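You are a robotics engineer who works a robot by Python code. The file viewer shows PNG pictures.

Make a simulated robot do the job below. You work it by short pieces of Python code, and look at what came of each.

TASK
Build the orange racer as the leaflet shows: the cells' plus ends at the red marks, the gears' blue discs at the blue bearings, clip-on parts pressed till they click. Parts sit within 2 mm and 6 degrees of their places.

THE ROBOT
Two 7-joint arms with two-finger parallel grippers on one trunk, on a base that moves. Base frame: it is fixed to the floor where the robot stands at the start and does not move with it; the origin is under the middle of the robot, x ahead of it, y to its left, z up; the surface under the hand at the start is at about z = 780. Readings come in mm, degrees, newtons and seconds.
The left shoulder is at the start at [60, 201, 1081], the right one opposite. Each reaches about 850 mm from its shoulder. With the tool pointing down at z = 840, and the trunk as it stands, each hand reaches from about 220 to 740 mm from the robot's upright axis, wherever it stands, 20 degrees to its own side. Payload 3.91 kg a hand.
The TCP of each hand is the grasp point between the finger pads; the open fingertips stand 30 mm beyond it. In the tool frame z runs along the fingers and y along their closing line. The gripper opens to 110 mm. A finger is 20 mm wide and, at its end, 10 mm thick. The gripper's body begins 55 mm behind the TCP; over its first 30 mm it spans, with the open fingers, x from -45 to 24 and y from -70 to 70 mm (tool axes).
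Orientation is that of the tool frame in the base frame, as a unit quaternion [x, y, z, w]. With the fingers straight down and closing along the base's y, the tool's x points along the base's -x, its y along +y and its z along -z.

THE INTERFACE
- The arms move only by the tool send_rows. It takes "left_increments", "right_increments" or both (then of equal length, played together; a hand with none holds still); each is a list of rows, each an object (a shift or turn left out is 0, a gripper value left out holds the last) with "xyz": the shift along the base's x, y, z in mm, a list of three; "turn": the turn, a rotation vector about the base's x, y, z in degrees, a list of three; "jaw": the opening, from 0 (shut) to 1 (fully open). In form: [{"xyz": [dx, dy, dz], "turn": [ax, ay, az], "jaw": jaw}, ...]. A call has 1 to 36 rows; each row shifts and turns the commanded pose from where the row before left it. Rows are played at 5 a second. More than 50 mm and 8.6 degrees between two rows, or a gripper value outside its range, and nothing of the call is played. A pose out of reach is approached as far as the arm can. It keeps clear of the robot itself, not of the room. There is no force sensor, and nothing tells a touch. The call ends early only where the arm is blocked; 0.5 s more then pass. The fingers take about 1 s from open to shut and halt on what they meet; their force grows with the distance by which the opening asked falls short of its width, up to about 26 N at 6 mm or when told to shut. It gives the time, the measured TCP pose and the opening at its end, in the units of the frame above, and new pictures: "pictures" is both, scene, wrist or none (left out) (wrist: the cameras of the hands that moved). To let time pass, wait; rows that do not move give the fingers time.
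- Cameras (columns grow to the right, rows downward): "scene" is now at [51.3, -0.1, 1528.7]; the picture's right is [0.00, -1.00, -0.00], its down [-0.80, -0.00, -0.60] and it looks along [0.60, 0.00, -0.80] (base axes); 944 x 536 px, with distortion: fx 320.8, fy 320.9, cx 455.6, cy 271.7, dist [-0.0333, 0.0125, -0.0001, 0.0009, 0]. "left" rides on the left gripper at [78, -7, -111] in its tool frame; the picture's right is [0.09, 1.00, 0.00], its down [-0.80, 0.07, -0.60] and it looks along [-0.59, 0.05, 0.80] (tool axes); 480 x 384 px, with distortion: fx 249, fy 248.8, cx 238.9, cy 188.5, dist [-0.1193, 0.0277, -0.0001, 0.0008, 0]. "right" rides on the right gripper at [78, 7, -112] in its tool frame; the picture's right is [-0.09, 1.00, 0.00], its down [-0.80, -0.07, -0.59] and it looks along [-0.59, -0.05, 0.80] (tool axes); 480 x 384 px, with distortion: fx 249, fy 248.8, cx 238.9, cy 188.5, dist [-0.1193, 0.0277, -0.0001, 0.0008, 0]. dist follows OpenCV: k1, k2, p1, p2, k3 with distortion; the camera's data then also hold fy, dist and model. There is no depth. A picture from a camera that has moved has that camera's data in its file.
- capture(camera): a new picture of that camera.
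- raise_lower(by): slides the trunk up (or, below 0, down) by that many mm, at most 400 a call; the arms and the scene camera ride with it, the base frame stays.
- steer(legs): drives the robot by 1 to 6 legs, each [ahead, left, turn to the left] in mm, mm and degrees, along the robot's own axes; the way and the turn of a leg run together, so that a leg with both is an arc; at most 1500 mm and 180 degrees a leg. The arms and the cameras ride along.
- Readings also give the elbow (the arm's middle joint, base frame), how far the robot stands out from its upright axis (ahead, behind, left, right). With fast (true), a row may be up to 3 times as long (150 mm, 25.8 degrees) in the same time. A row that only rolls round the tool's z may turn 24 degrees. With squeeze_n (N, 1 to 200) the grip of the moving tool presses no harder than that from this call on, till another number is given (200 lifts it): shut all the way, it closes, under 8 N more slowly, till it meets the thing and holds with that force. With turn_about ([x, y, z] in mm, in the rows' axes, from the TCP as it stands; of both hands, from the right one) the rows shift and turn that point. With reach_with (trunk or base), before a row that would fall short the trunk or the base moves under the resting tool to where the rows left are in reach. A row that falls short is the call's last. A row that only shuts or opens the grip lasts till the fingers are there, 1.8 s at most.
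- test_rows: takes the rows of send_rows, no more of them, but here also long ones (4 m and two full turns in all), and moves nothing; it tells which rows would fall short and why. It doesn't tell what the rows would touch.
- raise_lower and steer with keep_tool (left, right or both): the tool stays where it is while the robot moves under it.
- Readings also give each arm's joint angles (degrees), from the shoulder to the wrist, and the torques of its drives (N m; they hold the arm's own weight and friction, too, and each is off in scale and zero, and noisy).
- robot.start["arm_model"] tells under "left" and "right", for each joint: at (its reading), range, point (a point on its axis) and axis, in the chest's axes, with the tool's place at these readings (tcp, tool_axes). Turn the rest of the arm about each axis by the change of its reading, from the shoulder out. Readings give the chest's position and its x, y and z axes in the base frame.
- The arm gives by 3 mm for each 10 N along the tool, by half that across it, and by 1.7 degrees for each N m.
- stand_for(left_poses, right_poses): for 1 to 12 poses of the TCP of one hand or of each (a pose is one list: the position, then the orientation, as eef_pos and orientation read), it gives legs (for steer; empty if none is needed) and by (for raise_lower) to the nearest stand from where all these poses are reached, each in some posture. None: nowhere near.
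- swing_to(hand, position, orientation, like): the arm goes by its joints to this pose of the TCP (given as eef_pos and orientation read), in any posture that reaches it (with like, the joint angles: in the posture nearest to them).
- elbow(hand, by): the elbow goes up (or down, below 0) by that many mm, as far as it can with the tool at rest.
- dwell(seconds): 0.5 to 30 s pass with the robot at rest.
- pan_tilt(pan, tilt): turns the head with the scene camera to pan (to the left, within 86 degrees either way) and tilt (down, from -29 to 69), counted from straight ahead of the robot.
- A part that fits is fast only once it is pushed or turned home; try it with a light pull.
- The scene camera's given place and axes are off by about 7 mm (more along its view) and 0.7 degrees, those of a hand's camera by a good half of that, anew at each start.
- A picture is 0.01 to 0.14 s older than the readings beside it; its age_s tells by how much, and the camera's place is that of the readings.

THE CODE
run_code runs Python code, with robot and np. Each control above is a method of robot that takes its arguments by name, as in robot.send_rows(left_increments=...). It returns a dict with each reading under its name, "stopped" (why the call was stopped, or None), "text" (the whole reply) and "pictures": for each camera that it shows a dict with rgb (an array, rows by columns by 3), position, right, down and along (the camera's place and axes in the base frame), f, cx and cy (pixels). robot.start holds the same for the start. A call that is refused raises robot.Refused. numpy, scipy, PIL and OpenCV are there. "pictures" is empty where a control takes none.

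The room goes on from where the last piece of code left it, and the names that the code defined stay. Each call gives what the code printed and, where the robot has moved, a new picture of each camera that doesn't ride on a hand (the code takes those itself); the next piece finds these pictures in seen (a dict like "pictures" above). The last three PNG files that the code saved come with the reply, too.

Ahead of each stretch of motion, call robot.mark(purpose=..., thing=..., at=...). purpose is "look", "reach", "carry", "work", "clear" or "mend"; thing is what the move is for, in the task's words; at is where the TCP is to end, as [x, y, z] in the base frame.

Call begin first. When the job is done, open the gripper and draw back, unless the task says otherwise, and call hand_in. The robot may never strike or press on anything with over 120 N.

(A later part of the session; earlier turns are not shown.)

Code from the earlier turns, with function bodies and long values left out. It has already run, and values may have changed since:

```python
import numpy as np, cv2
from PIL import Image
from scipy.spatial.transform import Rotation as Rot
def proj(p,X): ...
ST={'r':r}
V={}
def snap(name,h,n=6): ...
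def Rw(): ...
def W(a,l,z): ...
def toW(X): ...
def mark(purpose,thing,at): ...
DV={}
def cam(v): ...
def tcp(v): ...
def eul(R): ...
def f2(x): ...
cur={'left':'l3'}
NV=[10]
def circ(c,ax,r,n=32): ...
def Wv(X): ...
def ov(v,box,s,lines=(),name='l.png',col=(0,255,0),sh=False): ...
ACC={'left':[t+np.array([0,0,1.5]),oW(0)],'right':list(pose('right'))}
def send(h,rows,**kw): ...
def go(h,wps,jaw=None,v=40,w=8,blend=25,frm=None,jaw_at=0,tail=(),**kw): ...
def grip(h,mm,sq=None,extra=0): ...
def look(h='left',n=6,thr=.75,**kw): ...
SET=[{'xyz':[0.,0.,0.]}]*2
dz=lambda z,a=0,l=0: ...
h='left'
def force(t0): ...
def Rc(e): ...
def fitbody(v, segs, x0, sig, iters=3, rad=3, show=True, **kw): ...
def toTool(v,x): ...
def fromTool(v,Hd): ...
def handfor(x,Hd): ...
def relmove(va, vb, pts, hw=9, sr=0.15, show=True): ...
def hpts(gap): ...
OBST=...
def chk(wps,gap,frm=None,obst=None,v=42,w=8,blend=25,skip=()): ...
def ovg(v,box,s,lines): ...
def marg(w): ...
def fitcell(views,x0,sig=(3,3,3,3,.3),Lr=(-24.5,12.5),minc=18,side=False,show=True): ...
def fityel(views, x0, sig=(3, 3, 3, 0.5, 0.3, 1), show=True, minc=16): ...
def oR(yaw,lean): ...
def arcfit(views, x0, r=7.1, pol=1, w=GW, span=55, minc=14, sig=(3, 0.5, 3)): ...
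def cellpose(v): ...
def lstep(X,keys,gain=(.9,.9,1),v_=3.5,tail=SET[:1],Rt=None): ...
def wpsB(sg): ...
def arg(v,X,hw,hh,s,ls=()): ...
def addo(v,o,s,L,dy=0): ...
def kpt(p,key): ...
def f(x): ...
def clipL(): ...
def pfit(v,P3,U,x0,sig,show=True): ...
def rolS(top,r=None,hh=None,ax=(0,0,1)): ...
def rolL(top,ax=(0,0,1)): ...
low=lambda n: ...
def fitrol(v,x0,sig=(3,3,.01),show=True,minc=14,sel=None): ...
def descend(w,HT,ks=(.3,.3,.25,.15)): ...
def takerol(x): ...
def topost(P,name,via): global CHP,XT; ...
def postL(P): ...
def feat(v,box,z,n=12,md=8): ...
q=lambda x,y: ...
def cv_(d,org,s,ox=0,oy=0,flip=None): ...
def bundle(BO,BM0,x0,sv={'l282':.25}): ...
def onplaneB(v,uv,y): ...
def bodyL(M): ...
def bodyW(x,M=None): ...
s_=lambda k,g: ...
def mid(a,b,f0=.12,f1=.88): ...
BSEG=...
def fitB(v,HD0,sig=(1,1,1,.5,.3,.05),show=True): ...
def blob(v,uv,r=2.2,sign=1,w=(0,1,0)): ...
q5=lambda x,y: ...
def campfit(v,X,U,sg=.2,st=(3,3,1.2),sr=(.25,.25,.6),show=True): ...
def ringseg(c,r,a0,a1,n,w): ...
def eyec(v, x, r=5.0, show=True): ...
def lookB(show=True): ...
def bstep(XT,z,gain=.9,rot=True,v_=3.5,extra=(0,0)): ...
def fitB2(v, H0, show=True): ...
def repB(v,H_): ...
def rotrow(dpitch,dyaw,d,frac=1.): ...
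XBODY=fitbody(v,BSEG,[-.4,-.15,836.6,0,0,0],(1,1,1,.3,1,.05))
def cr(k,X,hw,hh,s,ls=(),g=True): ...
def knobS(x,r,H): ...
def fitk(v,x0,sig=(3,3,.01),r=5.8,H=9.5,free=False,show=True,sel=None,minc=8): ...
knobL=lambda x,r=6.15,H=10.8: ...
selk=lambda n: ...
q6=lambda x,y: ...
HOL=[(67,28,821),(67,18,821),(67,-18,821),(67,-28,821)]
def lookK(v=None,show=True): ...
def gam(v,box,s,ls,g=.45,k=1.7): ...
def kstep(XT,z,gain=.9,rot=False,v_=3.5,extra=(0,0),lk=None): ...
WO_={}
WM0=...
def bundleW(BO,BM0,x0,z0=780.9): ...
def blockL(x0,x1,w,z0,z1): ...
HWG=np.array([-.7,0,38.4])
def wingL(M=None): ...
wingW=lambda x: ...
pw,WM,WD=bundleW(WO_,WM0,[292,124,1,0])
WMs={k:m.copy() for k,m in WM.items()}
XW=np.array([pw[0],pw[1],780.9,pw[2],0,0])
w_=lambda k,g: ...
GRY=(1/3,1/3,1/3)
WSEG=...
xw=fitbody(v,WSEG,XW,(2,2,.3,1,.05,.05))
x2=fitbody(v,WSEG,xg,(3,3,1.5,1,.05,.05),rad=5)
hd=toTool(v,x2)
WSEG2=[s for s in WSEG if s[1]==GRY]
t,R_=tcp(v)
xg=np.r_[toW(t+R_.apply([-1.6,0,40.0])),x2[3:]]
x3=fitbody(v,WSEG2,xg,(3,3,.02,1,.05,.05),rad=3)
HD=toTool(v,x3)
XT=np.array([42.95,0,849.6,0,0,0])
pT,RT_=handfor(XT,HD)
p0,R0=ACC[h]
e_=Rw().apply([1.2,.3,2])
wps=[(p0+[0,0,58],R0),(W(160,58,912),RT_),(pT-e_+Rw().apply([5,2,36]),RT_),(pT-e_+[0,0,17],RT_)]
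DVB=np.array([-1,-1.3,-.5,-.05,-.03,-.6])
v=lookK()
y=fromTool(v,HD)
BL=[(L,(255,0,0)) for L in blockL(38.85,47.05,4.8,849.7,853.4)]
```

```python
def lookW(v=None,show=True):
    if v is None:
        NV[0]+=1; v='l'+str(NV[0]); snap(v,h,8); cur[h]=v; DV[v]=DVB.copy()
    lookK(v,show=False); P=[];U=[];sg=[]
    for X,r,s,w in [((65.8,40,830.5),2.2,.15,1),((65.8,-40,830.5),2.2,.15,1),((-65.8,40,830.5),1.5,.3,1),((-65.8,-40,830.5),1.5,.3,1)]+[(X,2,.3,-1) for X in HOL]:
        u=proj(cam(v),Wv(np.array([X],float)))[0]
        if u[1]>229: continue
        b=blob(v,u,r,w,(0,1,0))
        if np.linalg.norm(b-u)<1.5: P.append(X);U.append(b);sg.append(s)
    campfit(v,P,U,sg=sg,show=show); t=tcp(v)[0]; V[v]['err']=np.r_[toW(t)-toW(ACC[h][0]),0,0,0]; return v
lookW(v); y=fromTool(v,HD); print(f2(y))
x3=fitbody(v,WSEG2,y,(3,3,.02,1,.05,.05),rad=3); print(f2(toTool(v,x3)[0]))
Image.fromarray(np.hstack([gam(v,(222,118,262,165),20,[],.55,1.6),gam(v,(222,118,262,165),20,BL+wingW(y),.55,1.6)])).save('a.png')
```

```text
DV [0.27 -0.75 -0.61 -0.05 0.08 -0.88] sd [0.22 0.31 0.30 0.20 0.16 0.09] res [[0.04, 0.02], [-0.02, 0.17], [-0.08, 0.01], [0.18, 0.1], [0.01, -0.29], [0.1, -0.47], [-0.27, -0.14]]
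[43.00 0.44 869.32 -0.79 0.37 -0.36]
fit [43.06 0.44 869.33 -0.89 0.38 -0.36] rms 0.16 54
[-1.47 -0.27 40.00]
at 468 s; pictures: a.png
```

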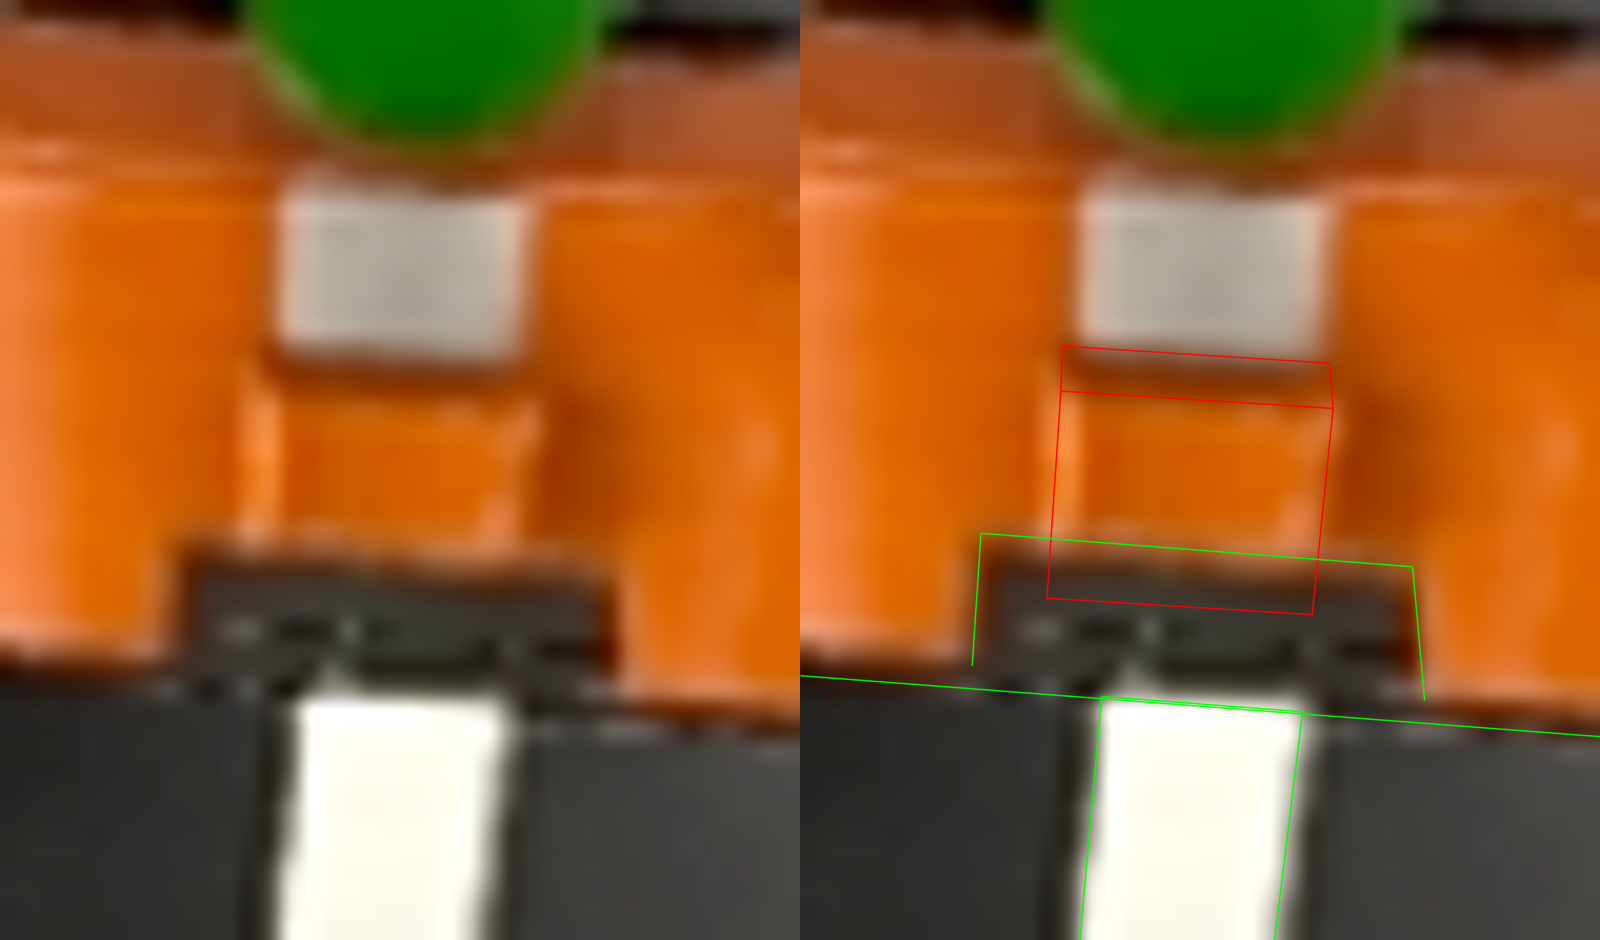

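```python
DVB=DV[v].copy()
y=kstep(XT,856,gain=.8,rot=True,v_=3.6,lk=lookW); v=cur[h]; TQ0=list(ST['r']['left_joint torques'])
Image.fromarray(np.hstack([gam(v,(222,118,262,165),20,[],.55,1.6),gam(v,(222,118,262,165),20,BL+wingW(y),.55,1.6)])).save('a.png')
```

```text
DV [-1.04 -1.08 -1.25 -0.08 -0.11 -0.90] sd [0.32 0.31 0.32 0.25 0.26 0.16] res [[-0.03, 0.1], [0.01, 0.18], [0.45, -0.4], [-0.01, -0.15], [0.19, -0.15], [-0.66, -0.81]]
cmd [-0.04 -0.36 -13.32] got [0.45 -0.71 -14.58] now [43.45 -0.27 854.75 0.23 -0.57 0.03] gap 56.1 err [1.60 0.59 3.48]
at 469 s; pictures: scene, a.png
```

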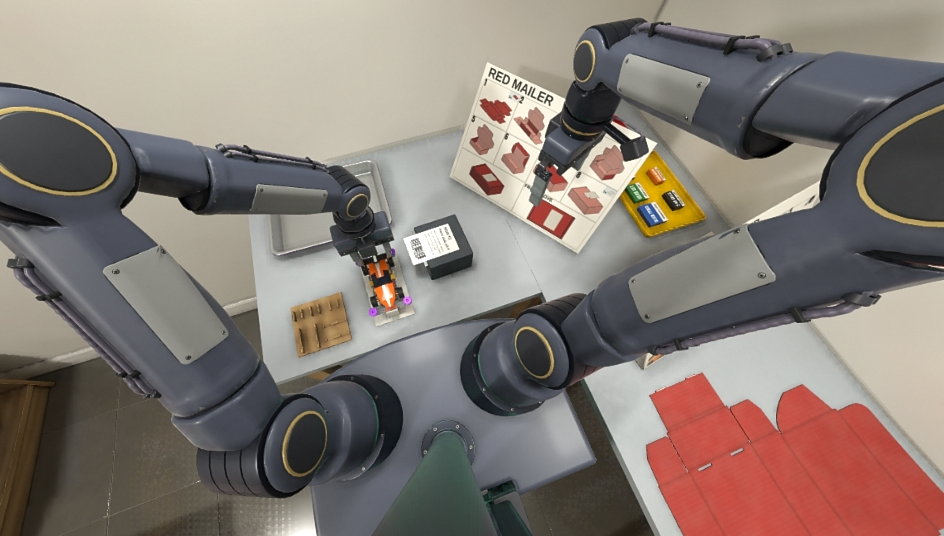

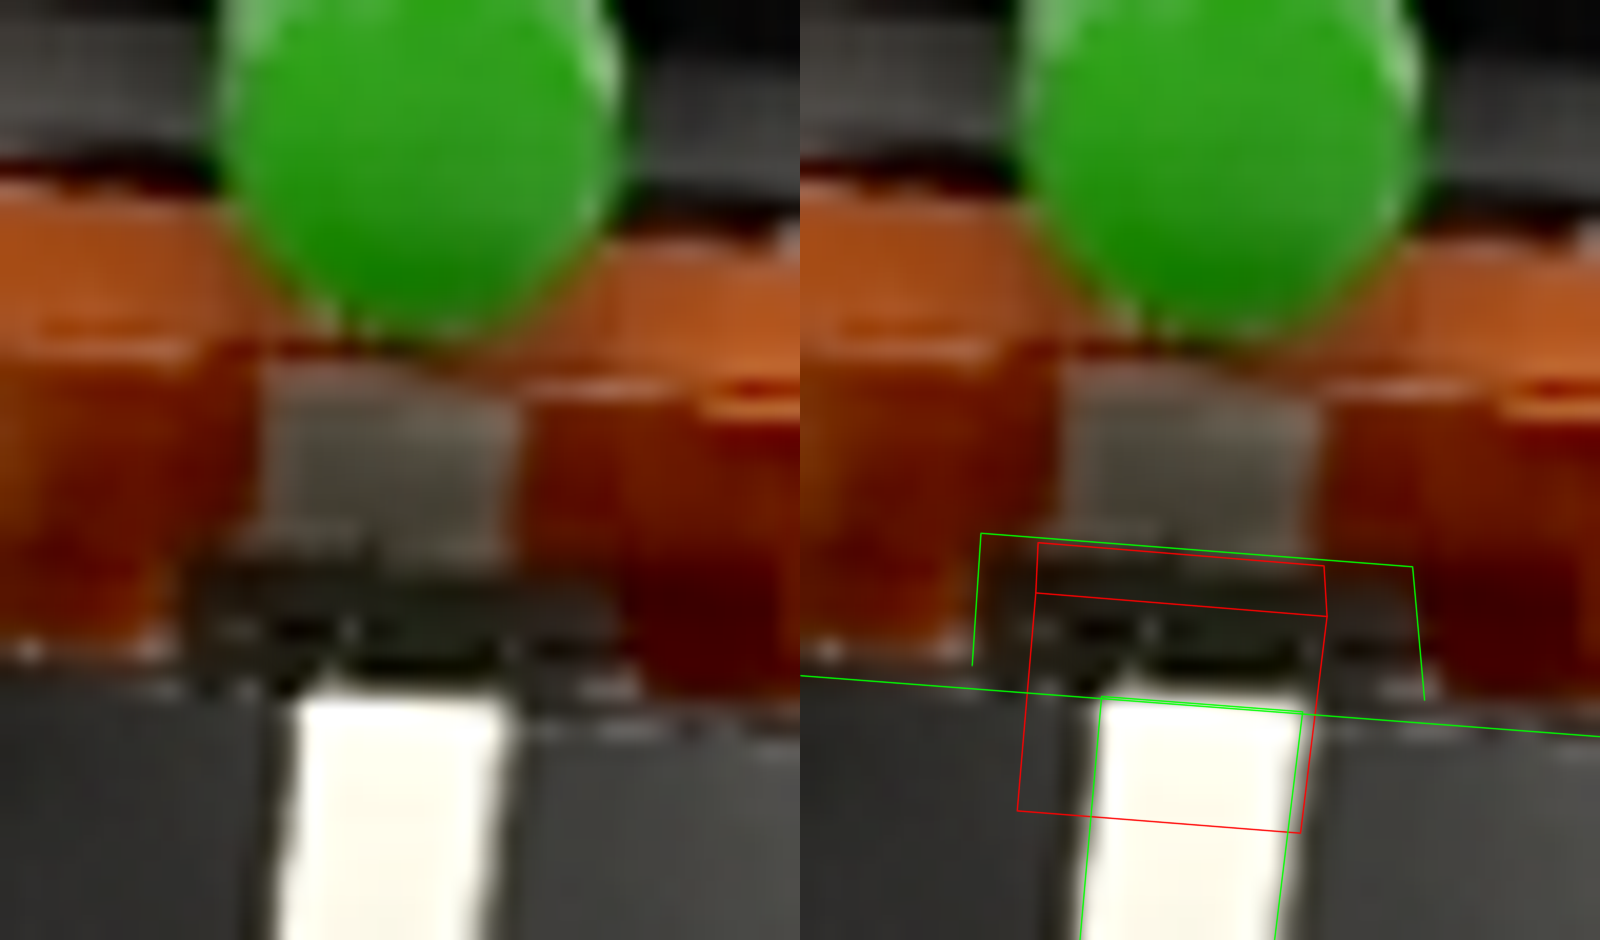

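```python
BS2=[BSEG[i] for i in (0,1,2,3,5,7,8,10,12)]
def blockpos(v):
    xb_=fitbody(v,BS2,XBODY,(2,2,.3,.5,.15,.05),rad=2.5,show=False); c=xb_[:3]+Rc(xb_[3:]).apply([43.37,0,13.1]); print(v,'body',f2(xb_),'block',f2(c)); return c
blockpos('l317' ) if 0 else None
c0=blockpos('l321'); c1=blockpos(v)
XT[:2]=[42.95,(c1[1])*.5]
y=kstep(XT,851.8,gain=.8,rot=False,v_=1.2,lk=lookW); v=cur[h]; print(f2(force(TQ0))); blockpos(v)
x3=fitbody(v,WSEG2,y,(3,3,.02,1,.05,.05),rad=3); print(f2(toTool(v,x3)[0]))
Image.fromarray(np.hstack([gam(v,(222,118,262,165),20,[],.5,1.7),gam(v,(222,118,262,165),20,BL+wingW(y),.5,1.7)])).save('a.png')
```

```text
l321 body [-0.14 -0.13 836.84 0.12 -0.01 0.02] block [43.23 -0.05 849.95]
l322 body [0.13 -0.01 836.71 0.05 -0.01 0.02] block [43.50 0.02 849.81]
DV [-0.39 -2.20 0.04 -0.10 -0.13 -0.69] sd [0.31 0.30 0.31 0.26 0.26 0.15] res [[-0.04, 0.12], [-0.0, 0.14], [0.2, -0.34], [-0.04, -0.26], [0.13, -0.54], [-0.11, -0.07]]
cmd [-0.40 0.23 -2.95] got [0.61 0.21 -3.31] now [44.06 -0.06 851.44 0.33 -0.64 -0.21] gap 56.1 err [2.57 0.75 3.12]
[-2.67 1.66 0.07]
l323 body [-0.06 -0.11 836.54 0.13 -0.10 0.02] block [43.29 -0.02 849.71]
fit [44.07 -0.06 851.44 0.23 -0.63 -0.21] rms 0.15 57
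[-1.51 -0.26 40.00]
at 470 s; pictures: scene, a.png
```

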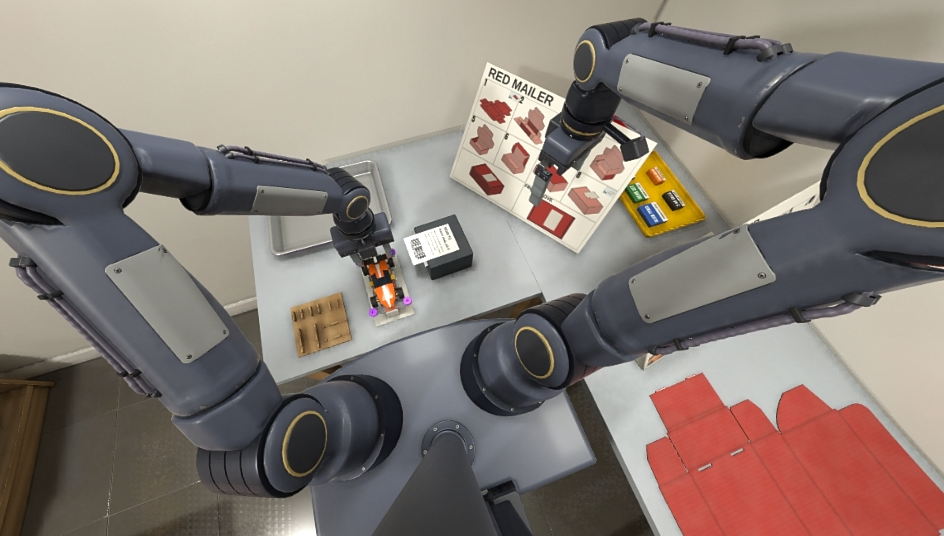

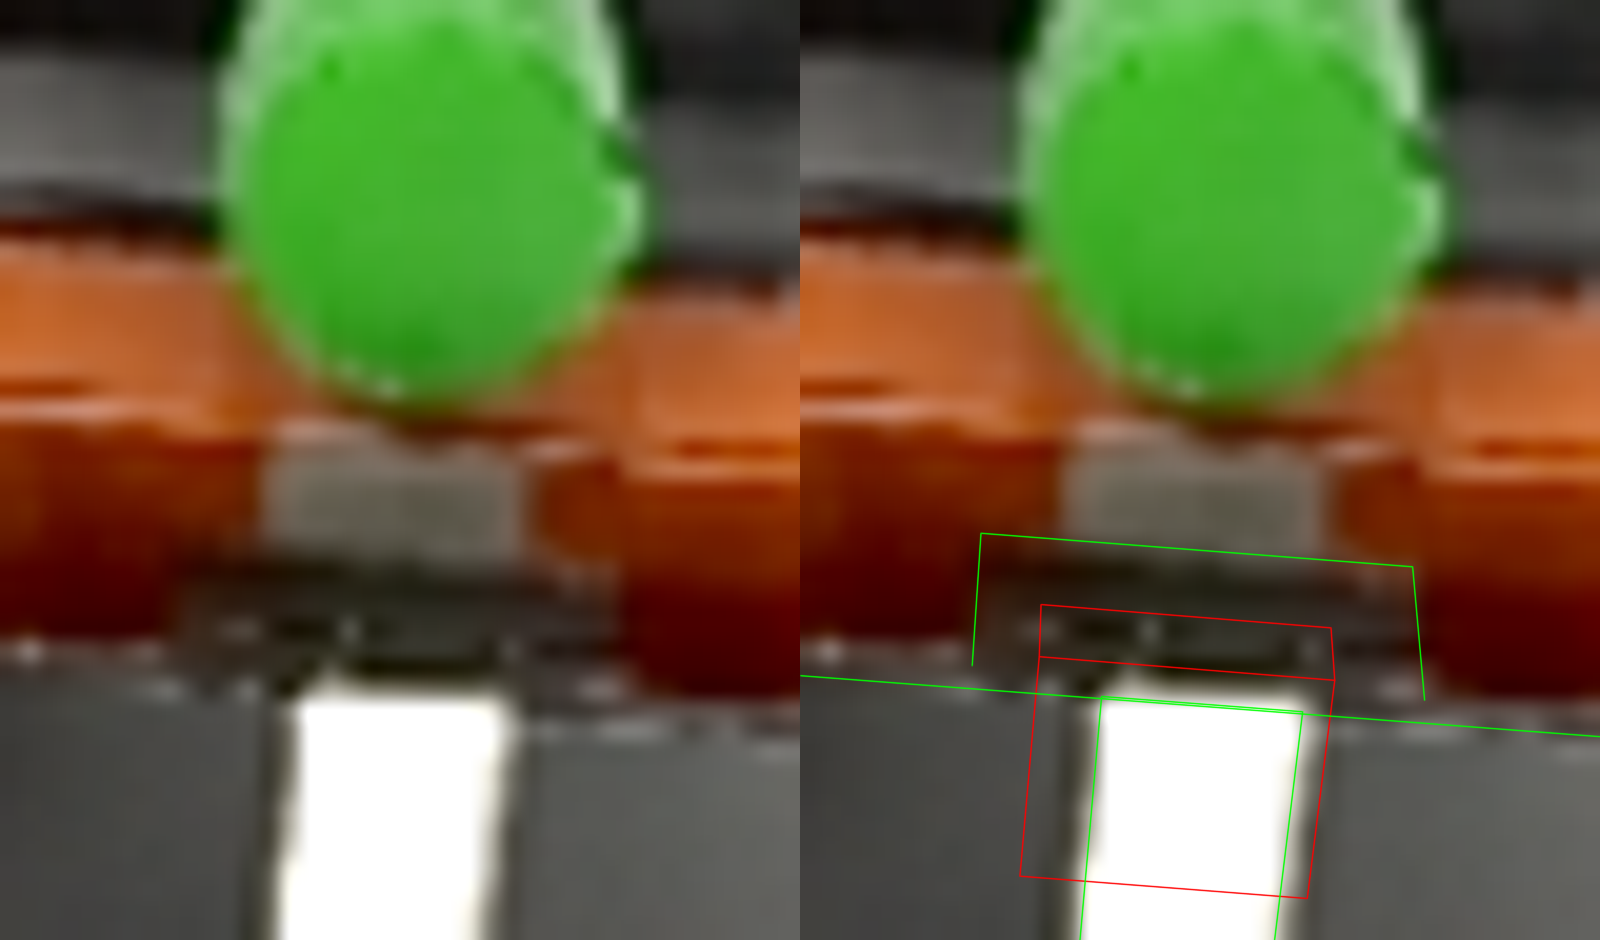

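```python
mark('work','wing: press it onto the rear deck',ACC[h][0]+[0,0,-6])
send(h,[dz(-1.2,-.55),dz(-1.8),dz(-1.6),dz(-1.2)]+SET); v=lookW(); y=fromTool(v,HD); print(f2(y),V[v]['gap'],f2(V[v]['err'][:3]),f2(force(TQ0))); VP=v; blockpos(v)
x3=fitbody(v,WSEG2,y,(3,3,.02,1,.05,.05),rad=3); print(f2(toTool(v,x3)[0]))
Image.fromarray(np.hstack([gam(v,(222,118,262,165),20,[],.5,1.7),gam(v,(222,118,262,165),20,BL+wingW(y),.5,1.7)])).save('a.png')
```

```text
DV [-0.34 -2.09 -0.10 -0.13 -0.13 -0.84] sd [0.31 0.31 0.33 0.27 0.26 0.15] res [[-0.1, 0.12], [-0.05, 0.14], [1.1, -0.56], [-0.01, -0.09], [0.17, -1.03], [0.02, -0.06]]
[44.14 -0.04 851.01 0.29 -0.51 -0.14] 56.1 [3.29 0.72 8.48] [-1.50 -1.90 -13.73]
l324 body [-0.07 -0.02 836.45 0.06 -0.09 0.02] block [43.28 0.01 849.62]
fit [44.14 -0.03 851.01 0.18 -0.50 -0.14] rms 0.17 57
[-1.52 -0.28 40.00]
at 472 s; pictures: scene, a.png
```

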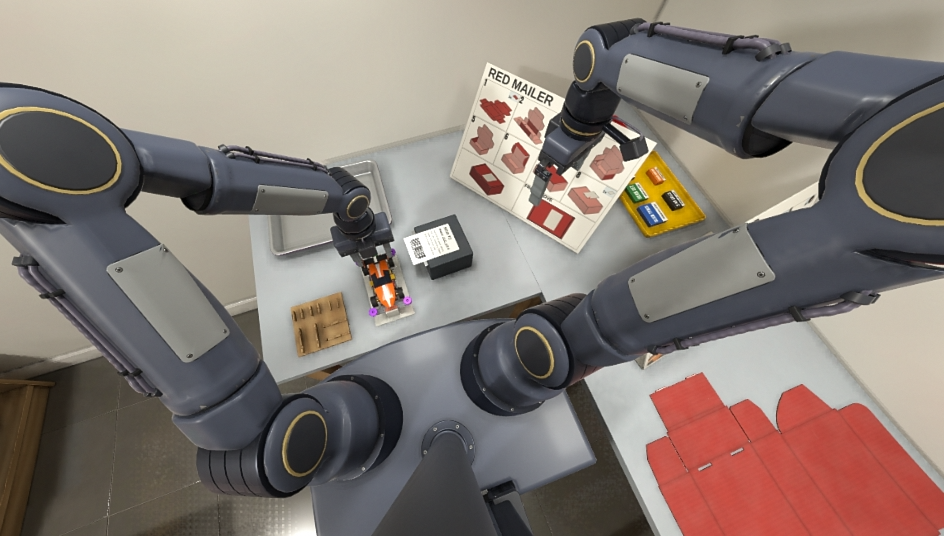

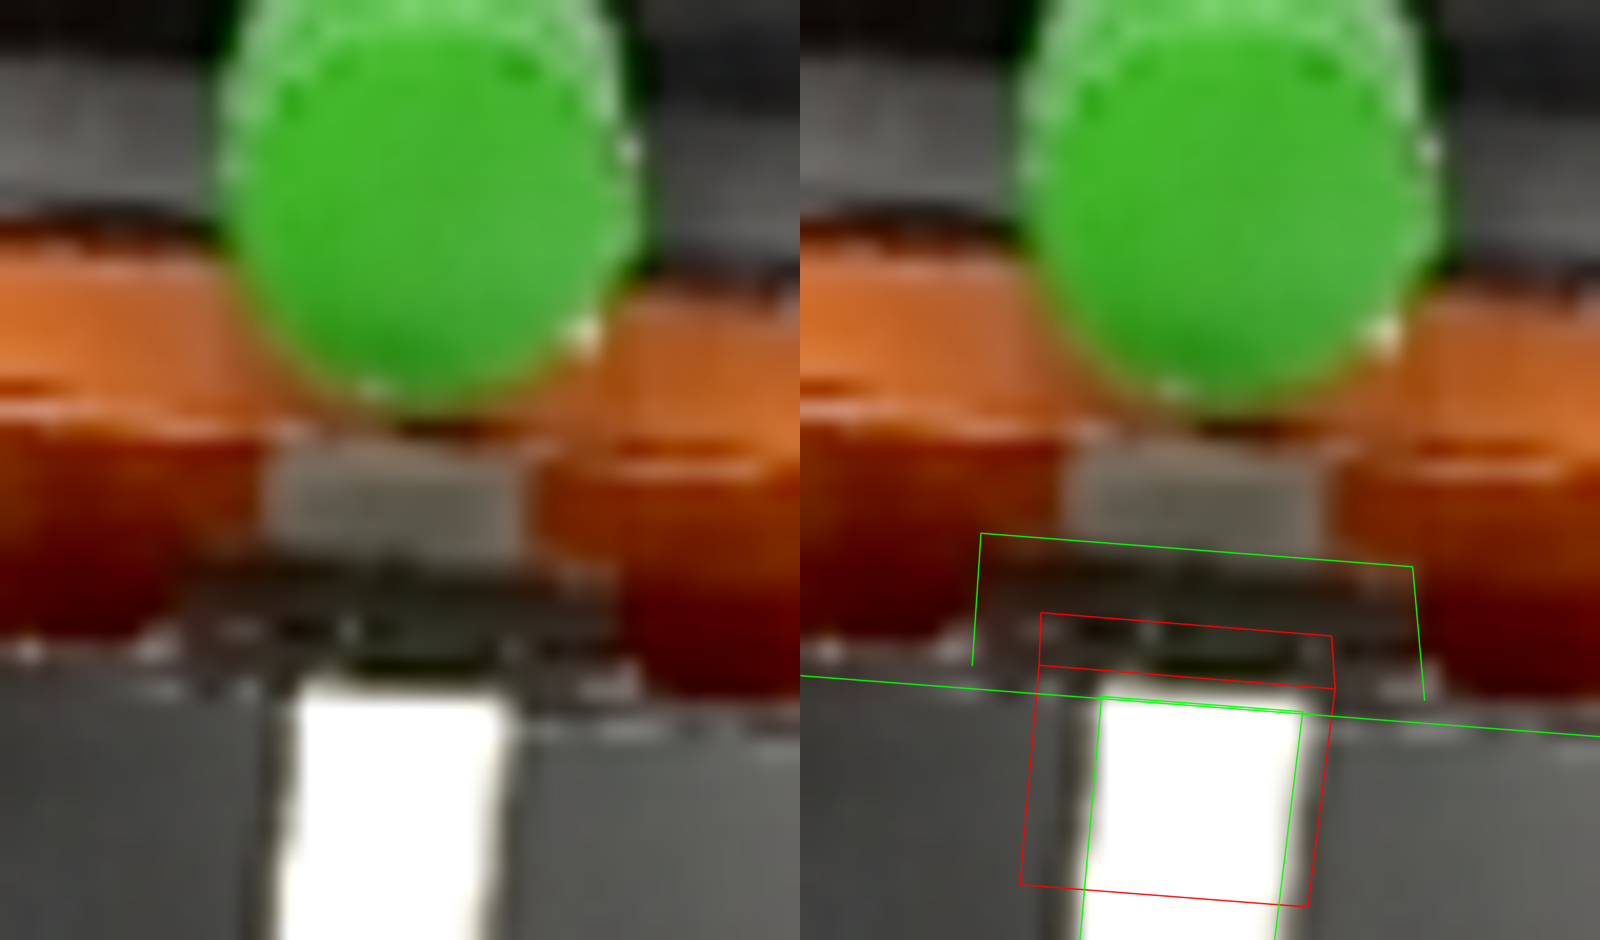

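```python
mark('work','wing: light pull to check it',ACC[h][0]+[0,0,8.5])
send(h,[dz(3.6),dz(3),dz(2)]+SET); v=lookW(); y=fromTool(v,HD); print(f2(y),V[v]['gap'],f2(V[v]['err'][:3]),f2(force(TQ0))); blockpos(v)
stat=feat(VP,(365,100,470,225),852,12)+feat(VP,(10,100,110,225),785,8)+feat(VP,(175,55,310,95),790,6)
relmove(VP,v,stat)
Image.fromarray(np.hstack([ovg(k,(160,50,320,230),5,[]) for k in (VP,v)])).save('b.png')
```

```text
DV [0.11 -1.08 -3.88 -0.05 -0.03 -0.94] sd [0.29 0.29 0.31 0.25 0.24 0.13] res [[-0.02, 0.08], [-0.02, 0.03], [1.05, -0.68], [-0.11, -0.11], [0.08, 0.02], [-0.28, -0.01]]
[43.83 -0.25 850.82 0.07 -0.71 0.07] 56.1 [2.83 0.37 -0.30] [-0.79 0.26 1.65]
l325 body [0.03 -0.04 836.01 -0.26 -0.18 0.02] block [43.35 -0.25 849.24]
n 16 move [-0.72 -0.24 2.82] rot [-0.00 -0.31 0.01] sd [0.10 0.08 0.08] rms px 0.32
at 473 s; pictures: scene, b.png
```

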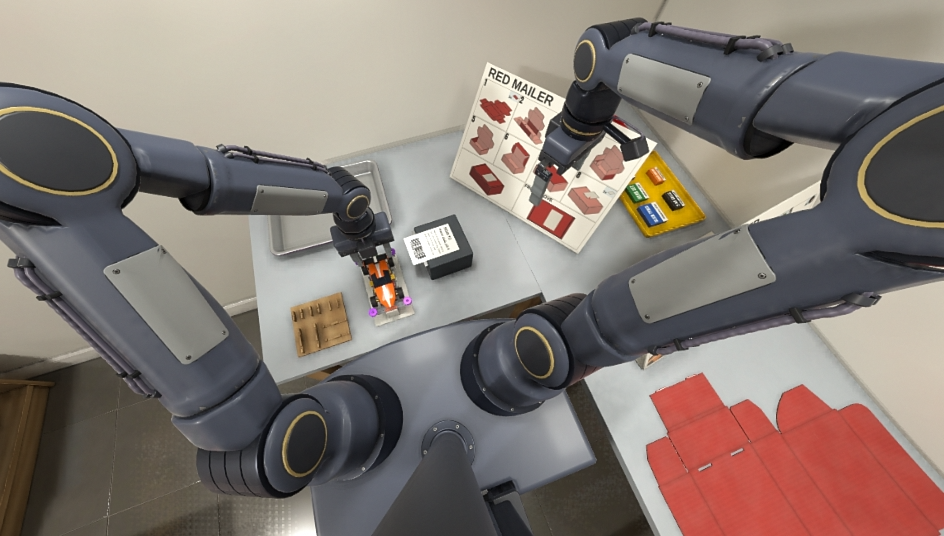

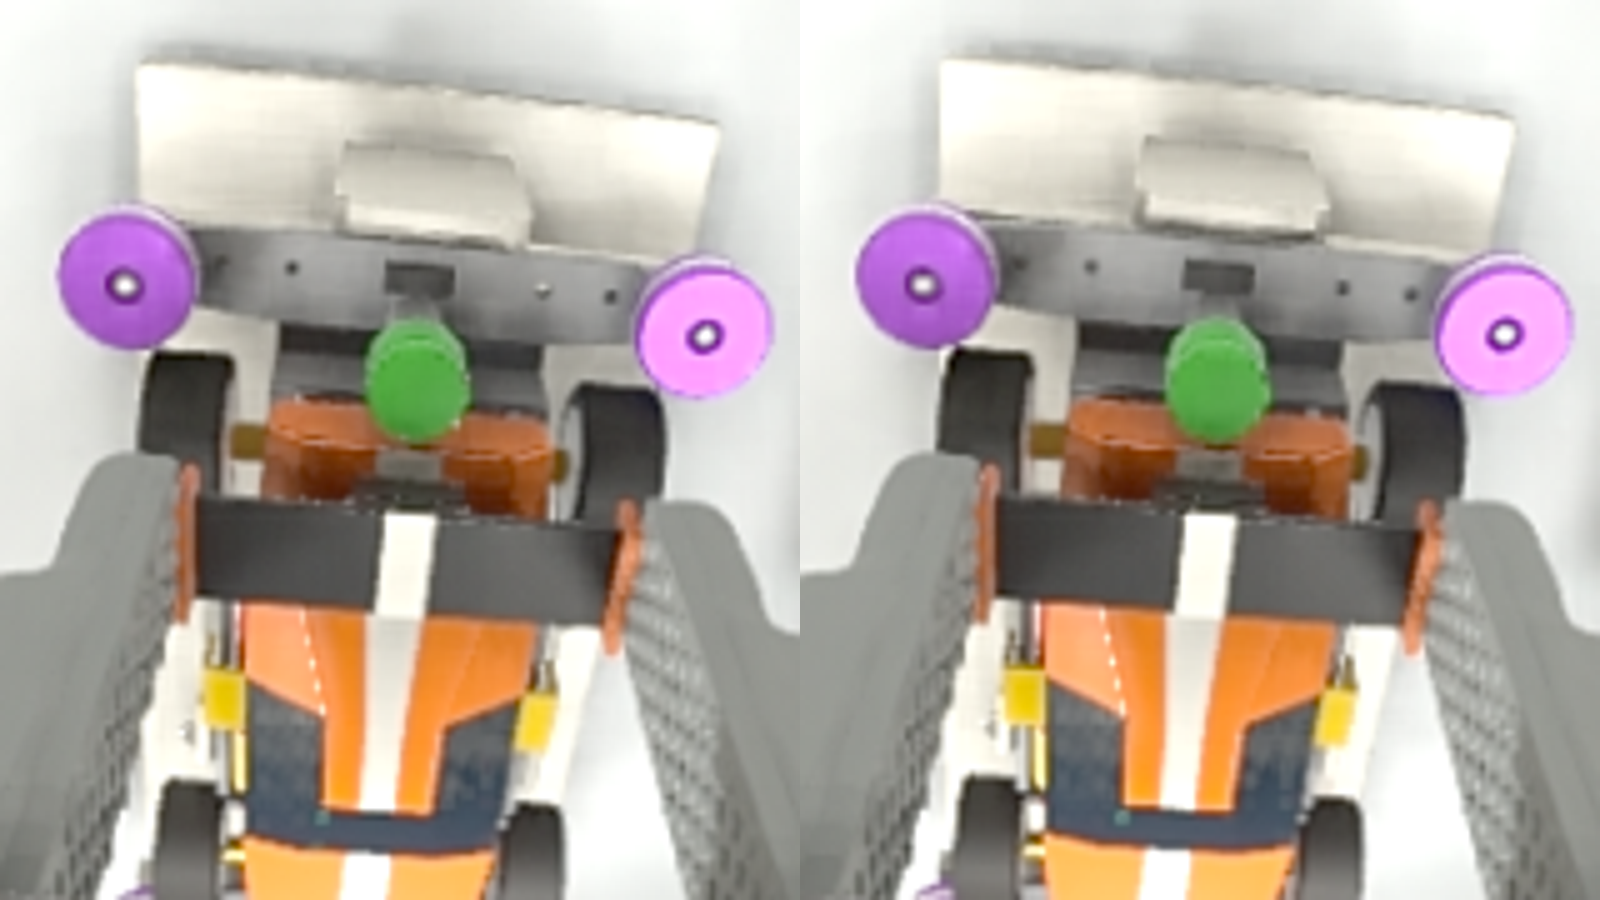

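```python
mark('clear','wing',ACC[h][0]+[0,0,60])
send(h,[dz(-2.4),dz(-1.7)]+SET[:1])
grip(h,66)
v=lookW(); xb_=blockpos(v); xw=fitbody(v,WSEG2,[43.3,0,849.6,0,0,0],(3,3,.02,1,.05,.05),rad=4); print(f2(toTool(v,xw)[0]))
Image.fromarray(ovg(v,(140,50,340,235),6,[])).save('b.png')
```

```text
left W [ 45.7  -0.5 890.7] ypr [-179.1    0.3    0.5] err [3.3 0.2 3.7] gap 66.1 q [-15.8, 44.7, 12.1, 111.8, -41.6, 41.5, -117.8] tq [-4.5, -8.9, 1.67, -3.37, -0.08, -0.22, 0.08] t 474.3
DV [0.22 -0.02 -1.13 -0.08 -0.06 -0.68] sd [0.28 0.29 0.30 0.25 0.25 0.14] res [[-0.05, 0.02], [-0.05, 0.12], [0.29, 0.05], [0.03, -0.1], [0.11, -0.85], [0.0, -0.09]]
l326 body [0.44 -0.03 837.28 0.06 -0.01 0.02] block [43.81 0.01 850.38]
fit [43.12 -0.06 849.60 -0.08 0.01 -0.00] rms 0.21 57
[-2.46 -0.68 39.98]
at 474 s; pictures: scene, b.png
```

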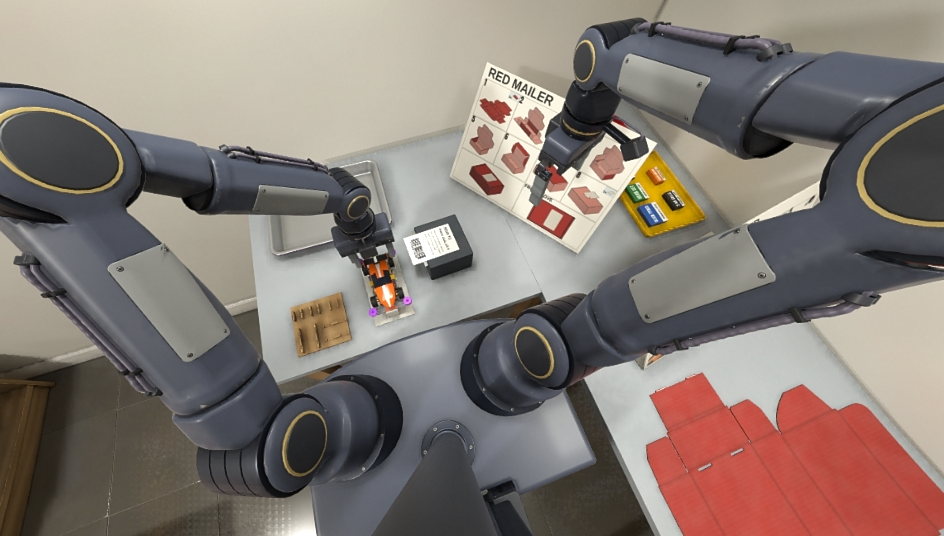

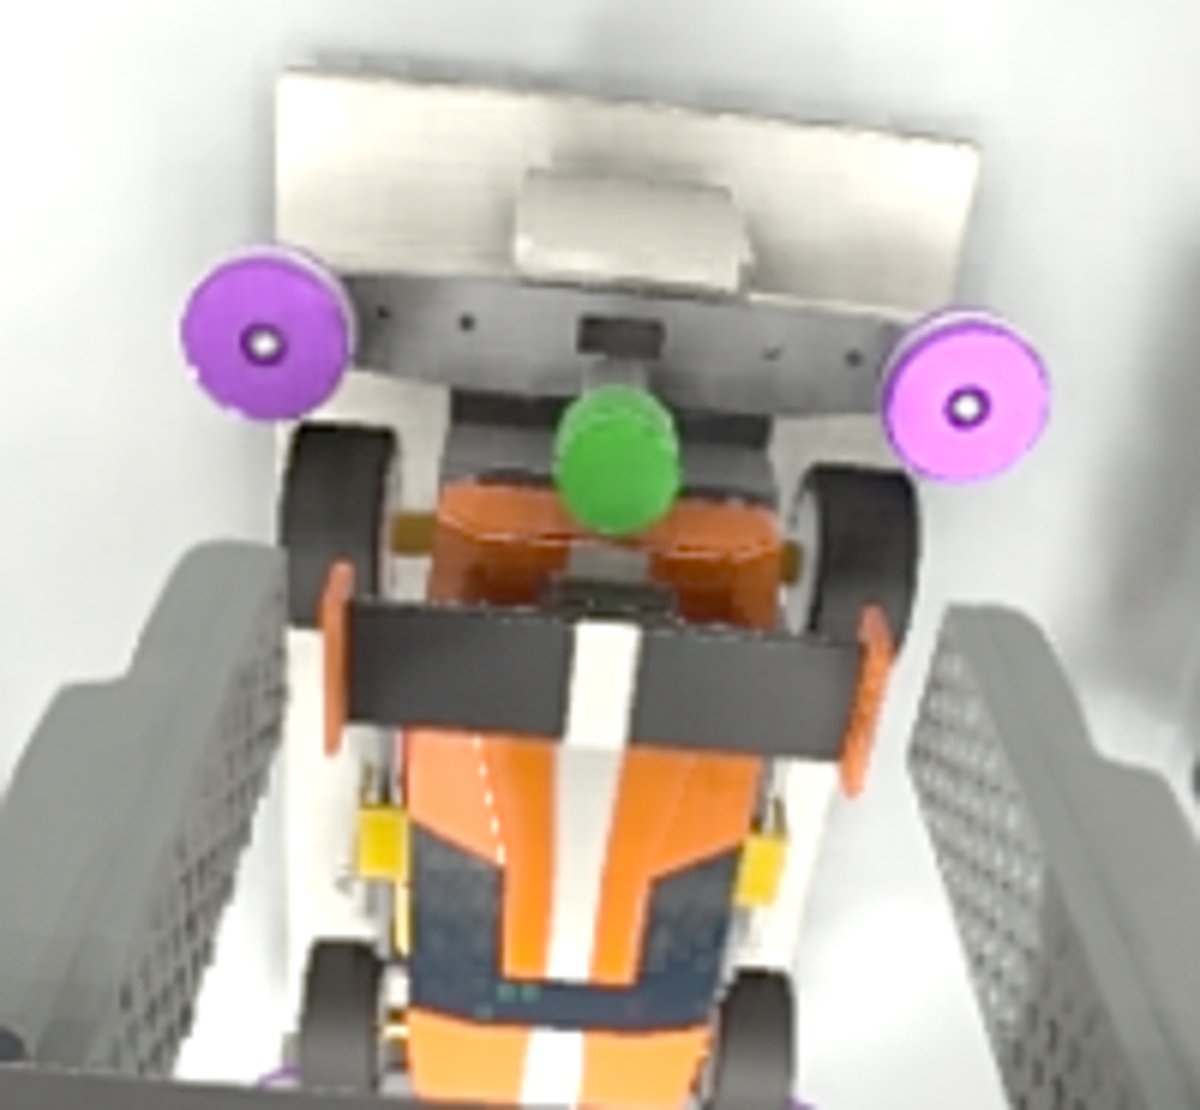

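```python
p0,R0=ACC[h]; pE=W(15,35,995)
mark('clear','finished racer',pE)
go(h,[(p0+[0,0,42],R0),(pE,R0)],jaw=110,jaw_at=2,v=36,blend=20,tail=SET+SET[:1])
NV[0]+=1; v='l'+str(NV[0]); snap(v,h,10); cur[h]=v; DV[v]=DVB.copy(); lookW(v)
uv=proj(cam(v),[W(0,0,830)])[0].astype(int); b=(int(uv[0]-65),int(uv[1]-85),int(uv[0]+65),int(uv[1]+70))
xb_=fitbody(v,BS2,XBODY,(2,2,.3,.5,.15,.05),rad=2.5); xw=fitbody(v,WSEG2,[43.3,0,849.6,0,0,0],(3,3,.02,1,.05,.05),rad=3)
WL=[(circ((a_,l_,827),(0,1,0),13),(255,255,0)) for a_ in (-42,42) for l_ in (-37.5,-25.2,25.2,37.5)]
RL_=[(circ((a_,l_,831.4),(0,0,1),8.6),(255,0,0)) for a_ in (-65.8,65.8) for l_ in (-40,40)]
Image.fromarray(np.hstack([ov(v,b,7,[],None),ov(v,b,7,WL+RL_+wingW(xw)+bodyW(xb_),None)])).save('a.png')
Image.fromarray(V[v]['rgb']).resize((1200,960),Image.BICUBIC).save('b.png')
```

```text
left W [ 14.8  37.5 997.6] ypr [-179.2    0.3    0.5] err [-0.2  2.5  2.6] gap 109.6 q [-11.3, 24.7, 20.3, 116.0, -30.7, 55.9, -127.1] tq [-3.43, -7.21, 1.87, -5.26, -0.02, -0.09, 0.07] t 476.0
DV [-0.86 8.50 -9.38 0.19 0.04 -6.00] sd [1.71 2.65 9.20 0.29 0.25 0.35] res [[-0.14, 0.03], [2.95, -0.18]]
fit [-3.50 -0.71 836.69 0.25 -0.05 0.02] rms 0.79 28
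fit [42.36 2.27 849.60 -0.47 -0.00 -0.00] rms 0.69 12
at 476 s; pictures: scene, a.png, b.png
```

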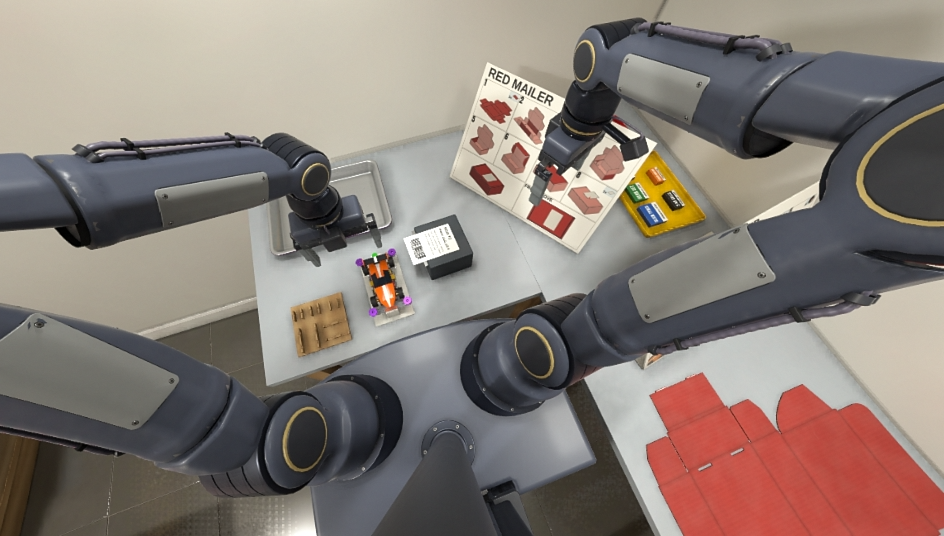

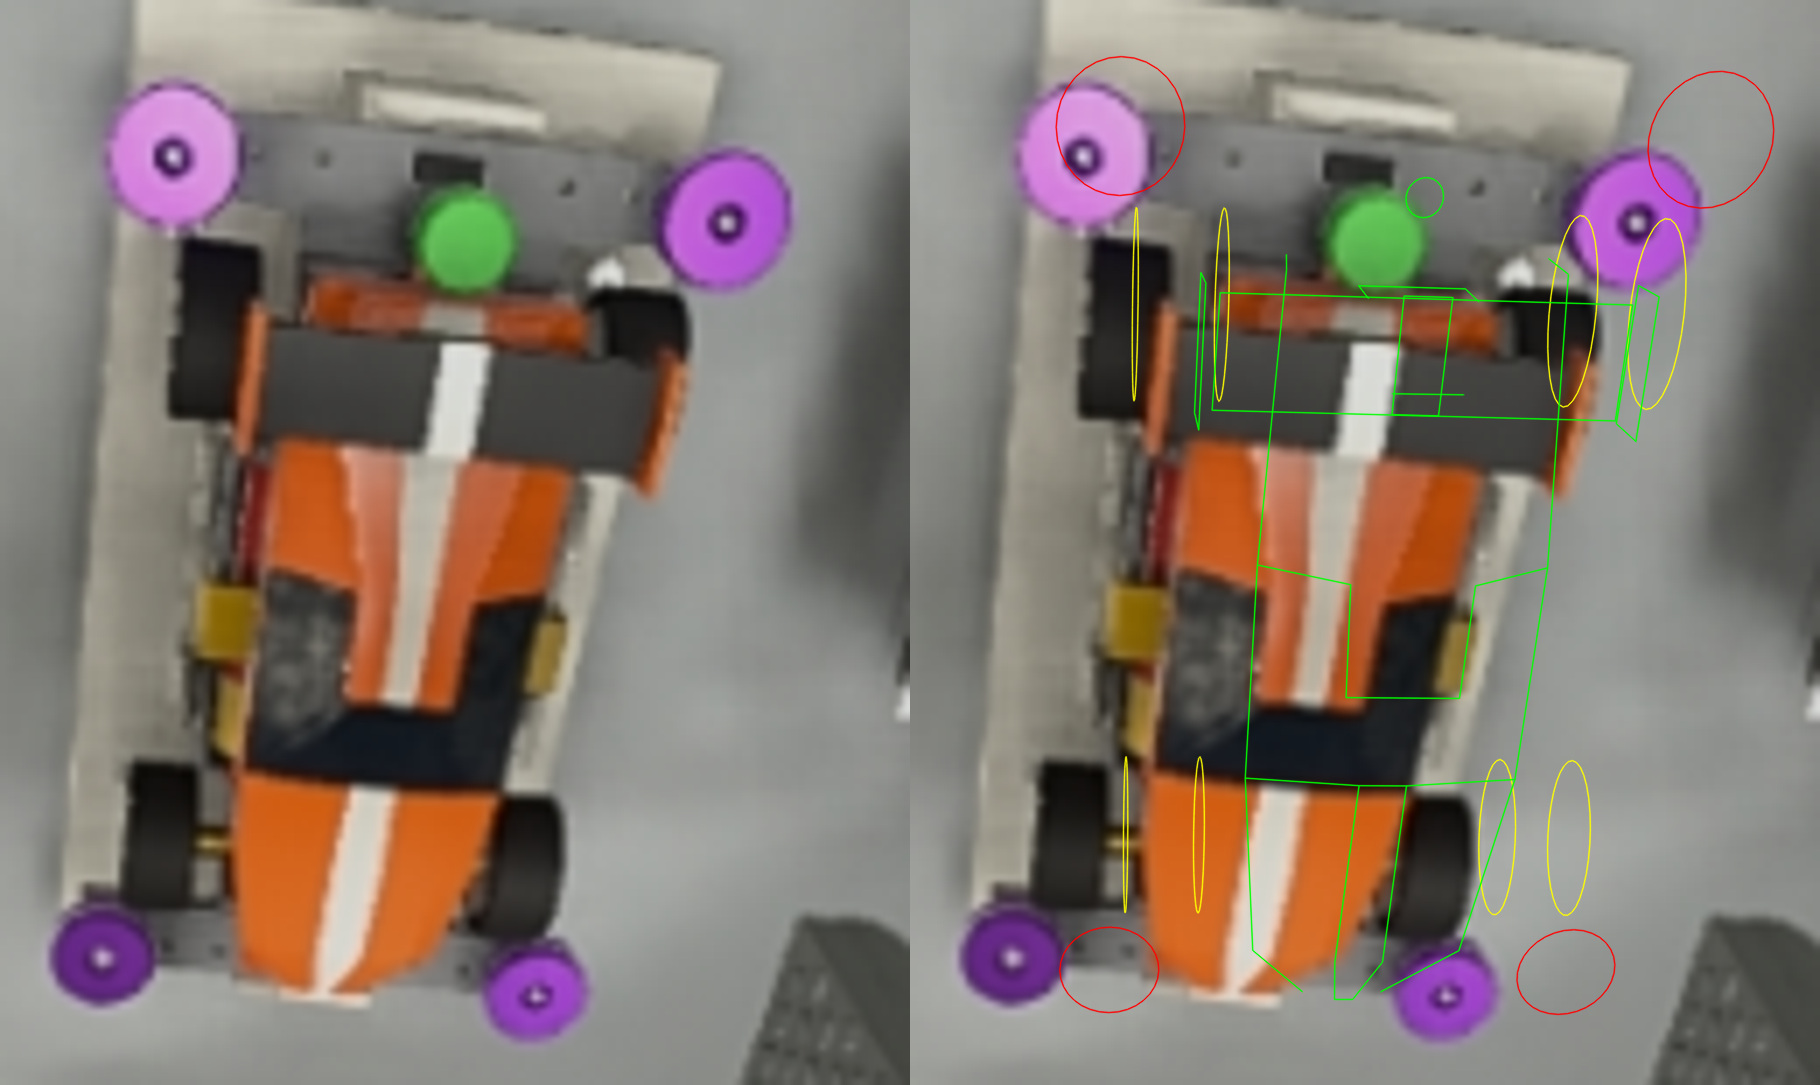

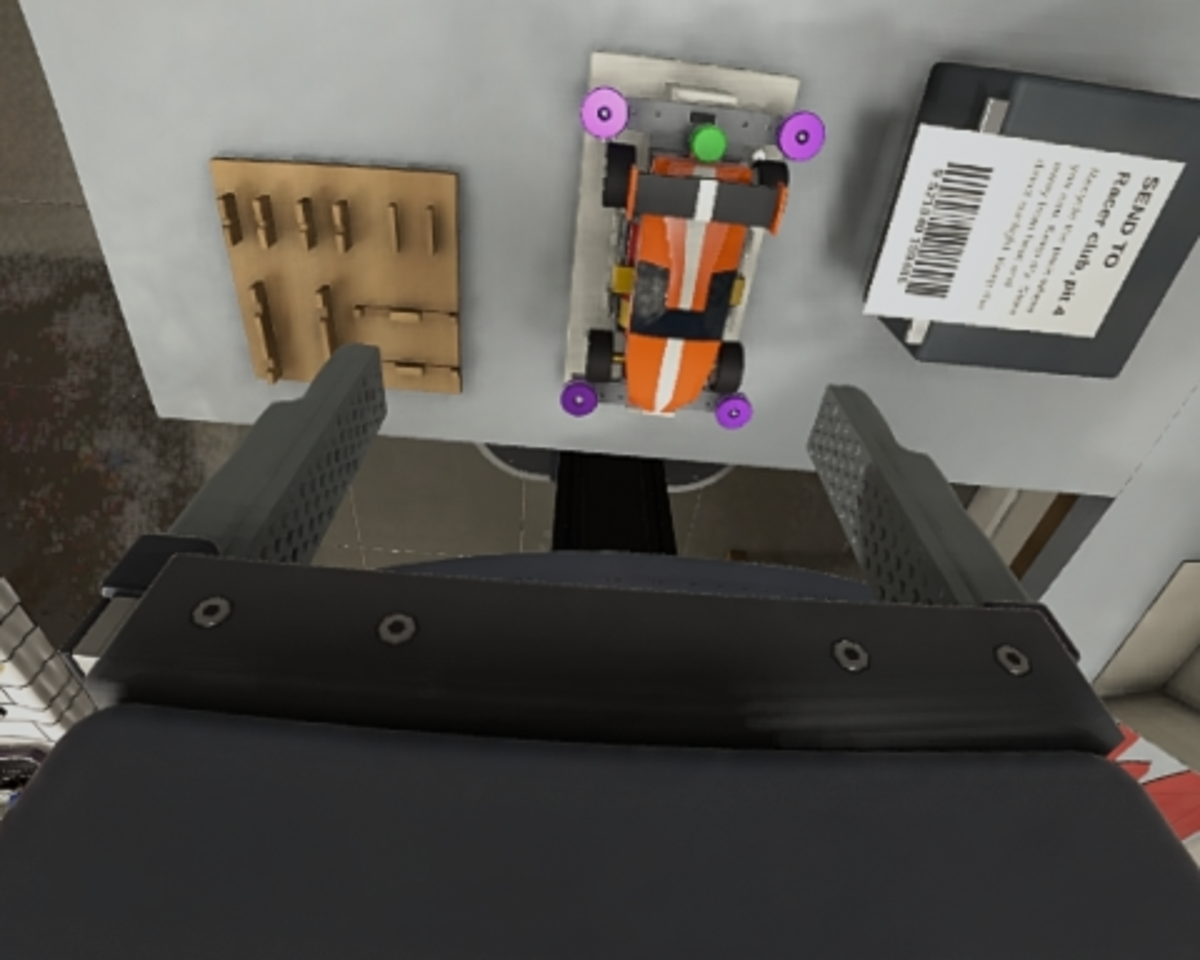

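```python
q7=lambda x,y:((x+.5)/7-.5+b[0],(y+.5)/7-.5+b[1])
DV[v]=DVB.copy()
U=[blob(v,q7(*p),1.4) for p in [(173,156),(726,222),(101,957),(536,994)]]
campfit(v,[(65.8,40,830.5),(65.8,-40,830.5),(-65.8,40,830.5),(-65.8,-40,830.5)],U,sg=.2)
xb_=fitbody(v,BS2,XBODY,(2,2,.3,.5,.15,.05),rad=2); xw=fitbody(v,WSEG2,[43.3,0,849.6,0,0,0],(3,3,.02,1,.05,.05),rad=2)
KL=[(L,(0,0,255)) for L in knobL(np.array([61,0,849.5]),6.1,11)]
Image.fromarray(ovg(v,b,8,WL+RL_+KL+wingW(xw)+bodyW(xb_))).save('a.png')
s=robot.capture(camera='scene')['pictures']['scene']; Image.fromarray(s['rgb']).crop((250,140,490,370)).resize((1200,1150),Image.BICUBIC).save('b.png')
```

```text
DV [0.76 -1.65 0.89 0.03 0.07 -0.56] sd [0.61 0.68 0.54 0.22 0.21 0.09] res [[0.07, -0.02], [0.01, -0.04], [-0.09, 0.13], [0.01, -0.03]]
fit [-0.64 -0.02 836.61 0.15 -0.07 0.02] rms 0.22 52
fit [42.62 -0.04 849.60 -0.16 0.00 -0.00] rms 0.18 39
at 476 s; pictures: a.png, b.png
```

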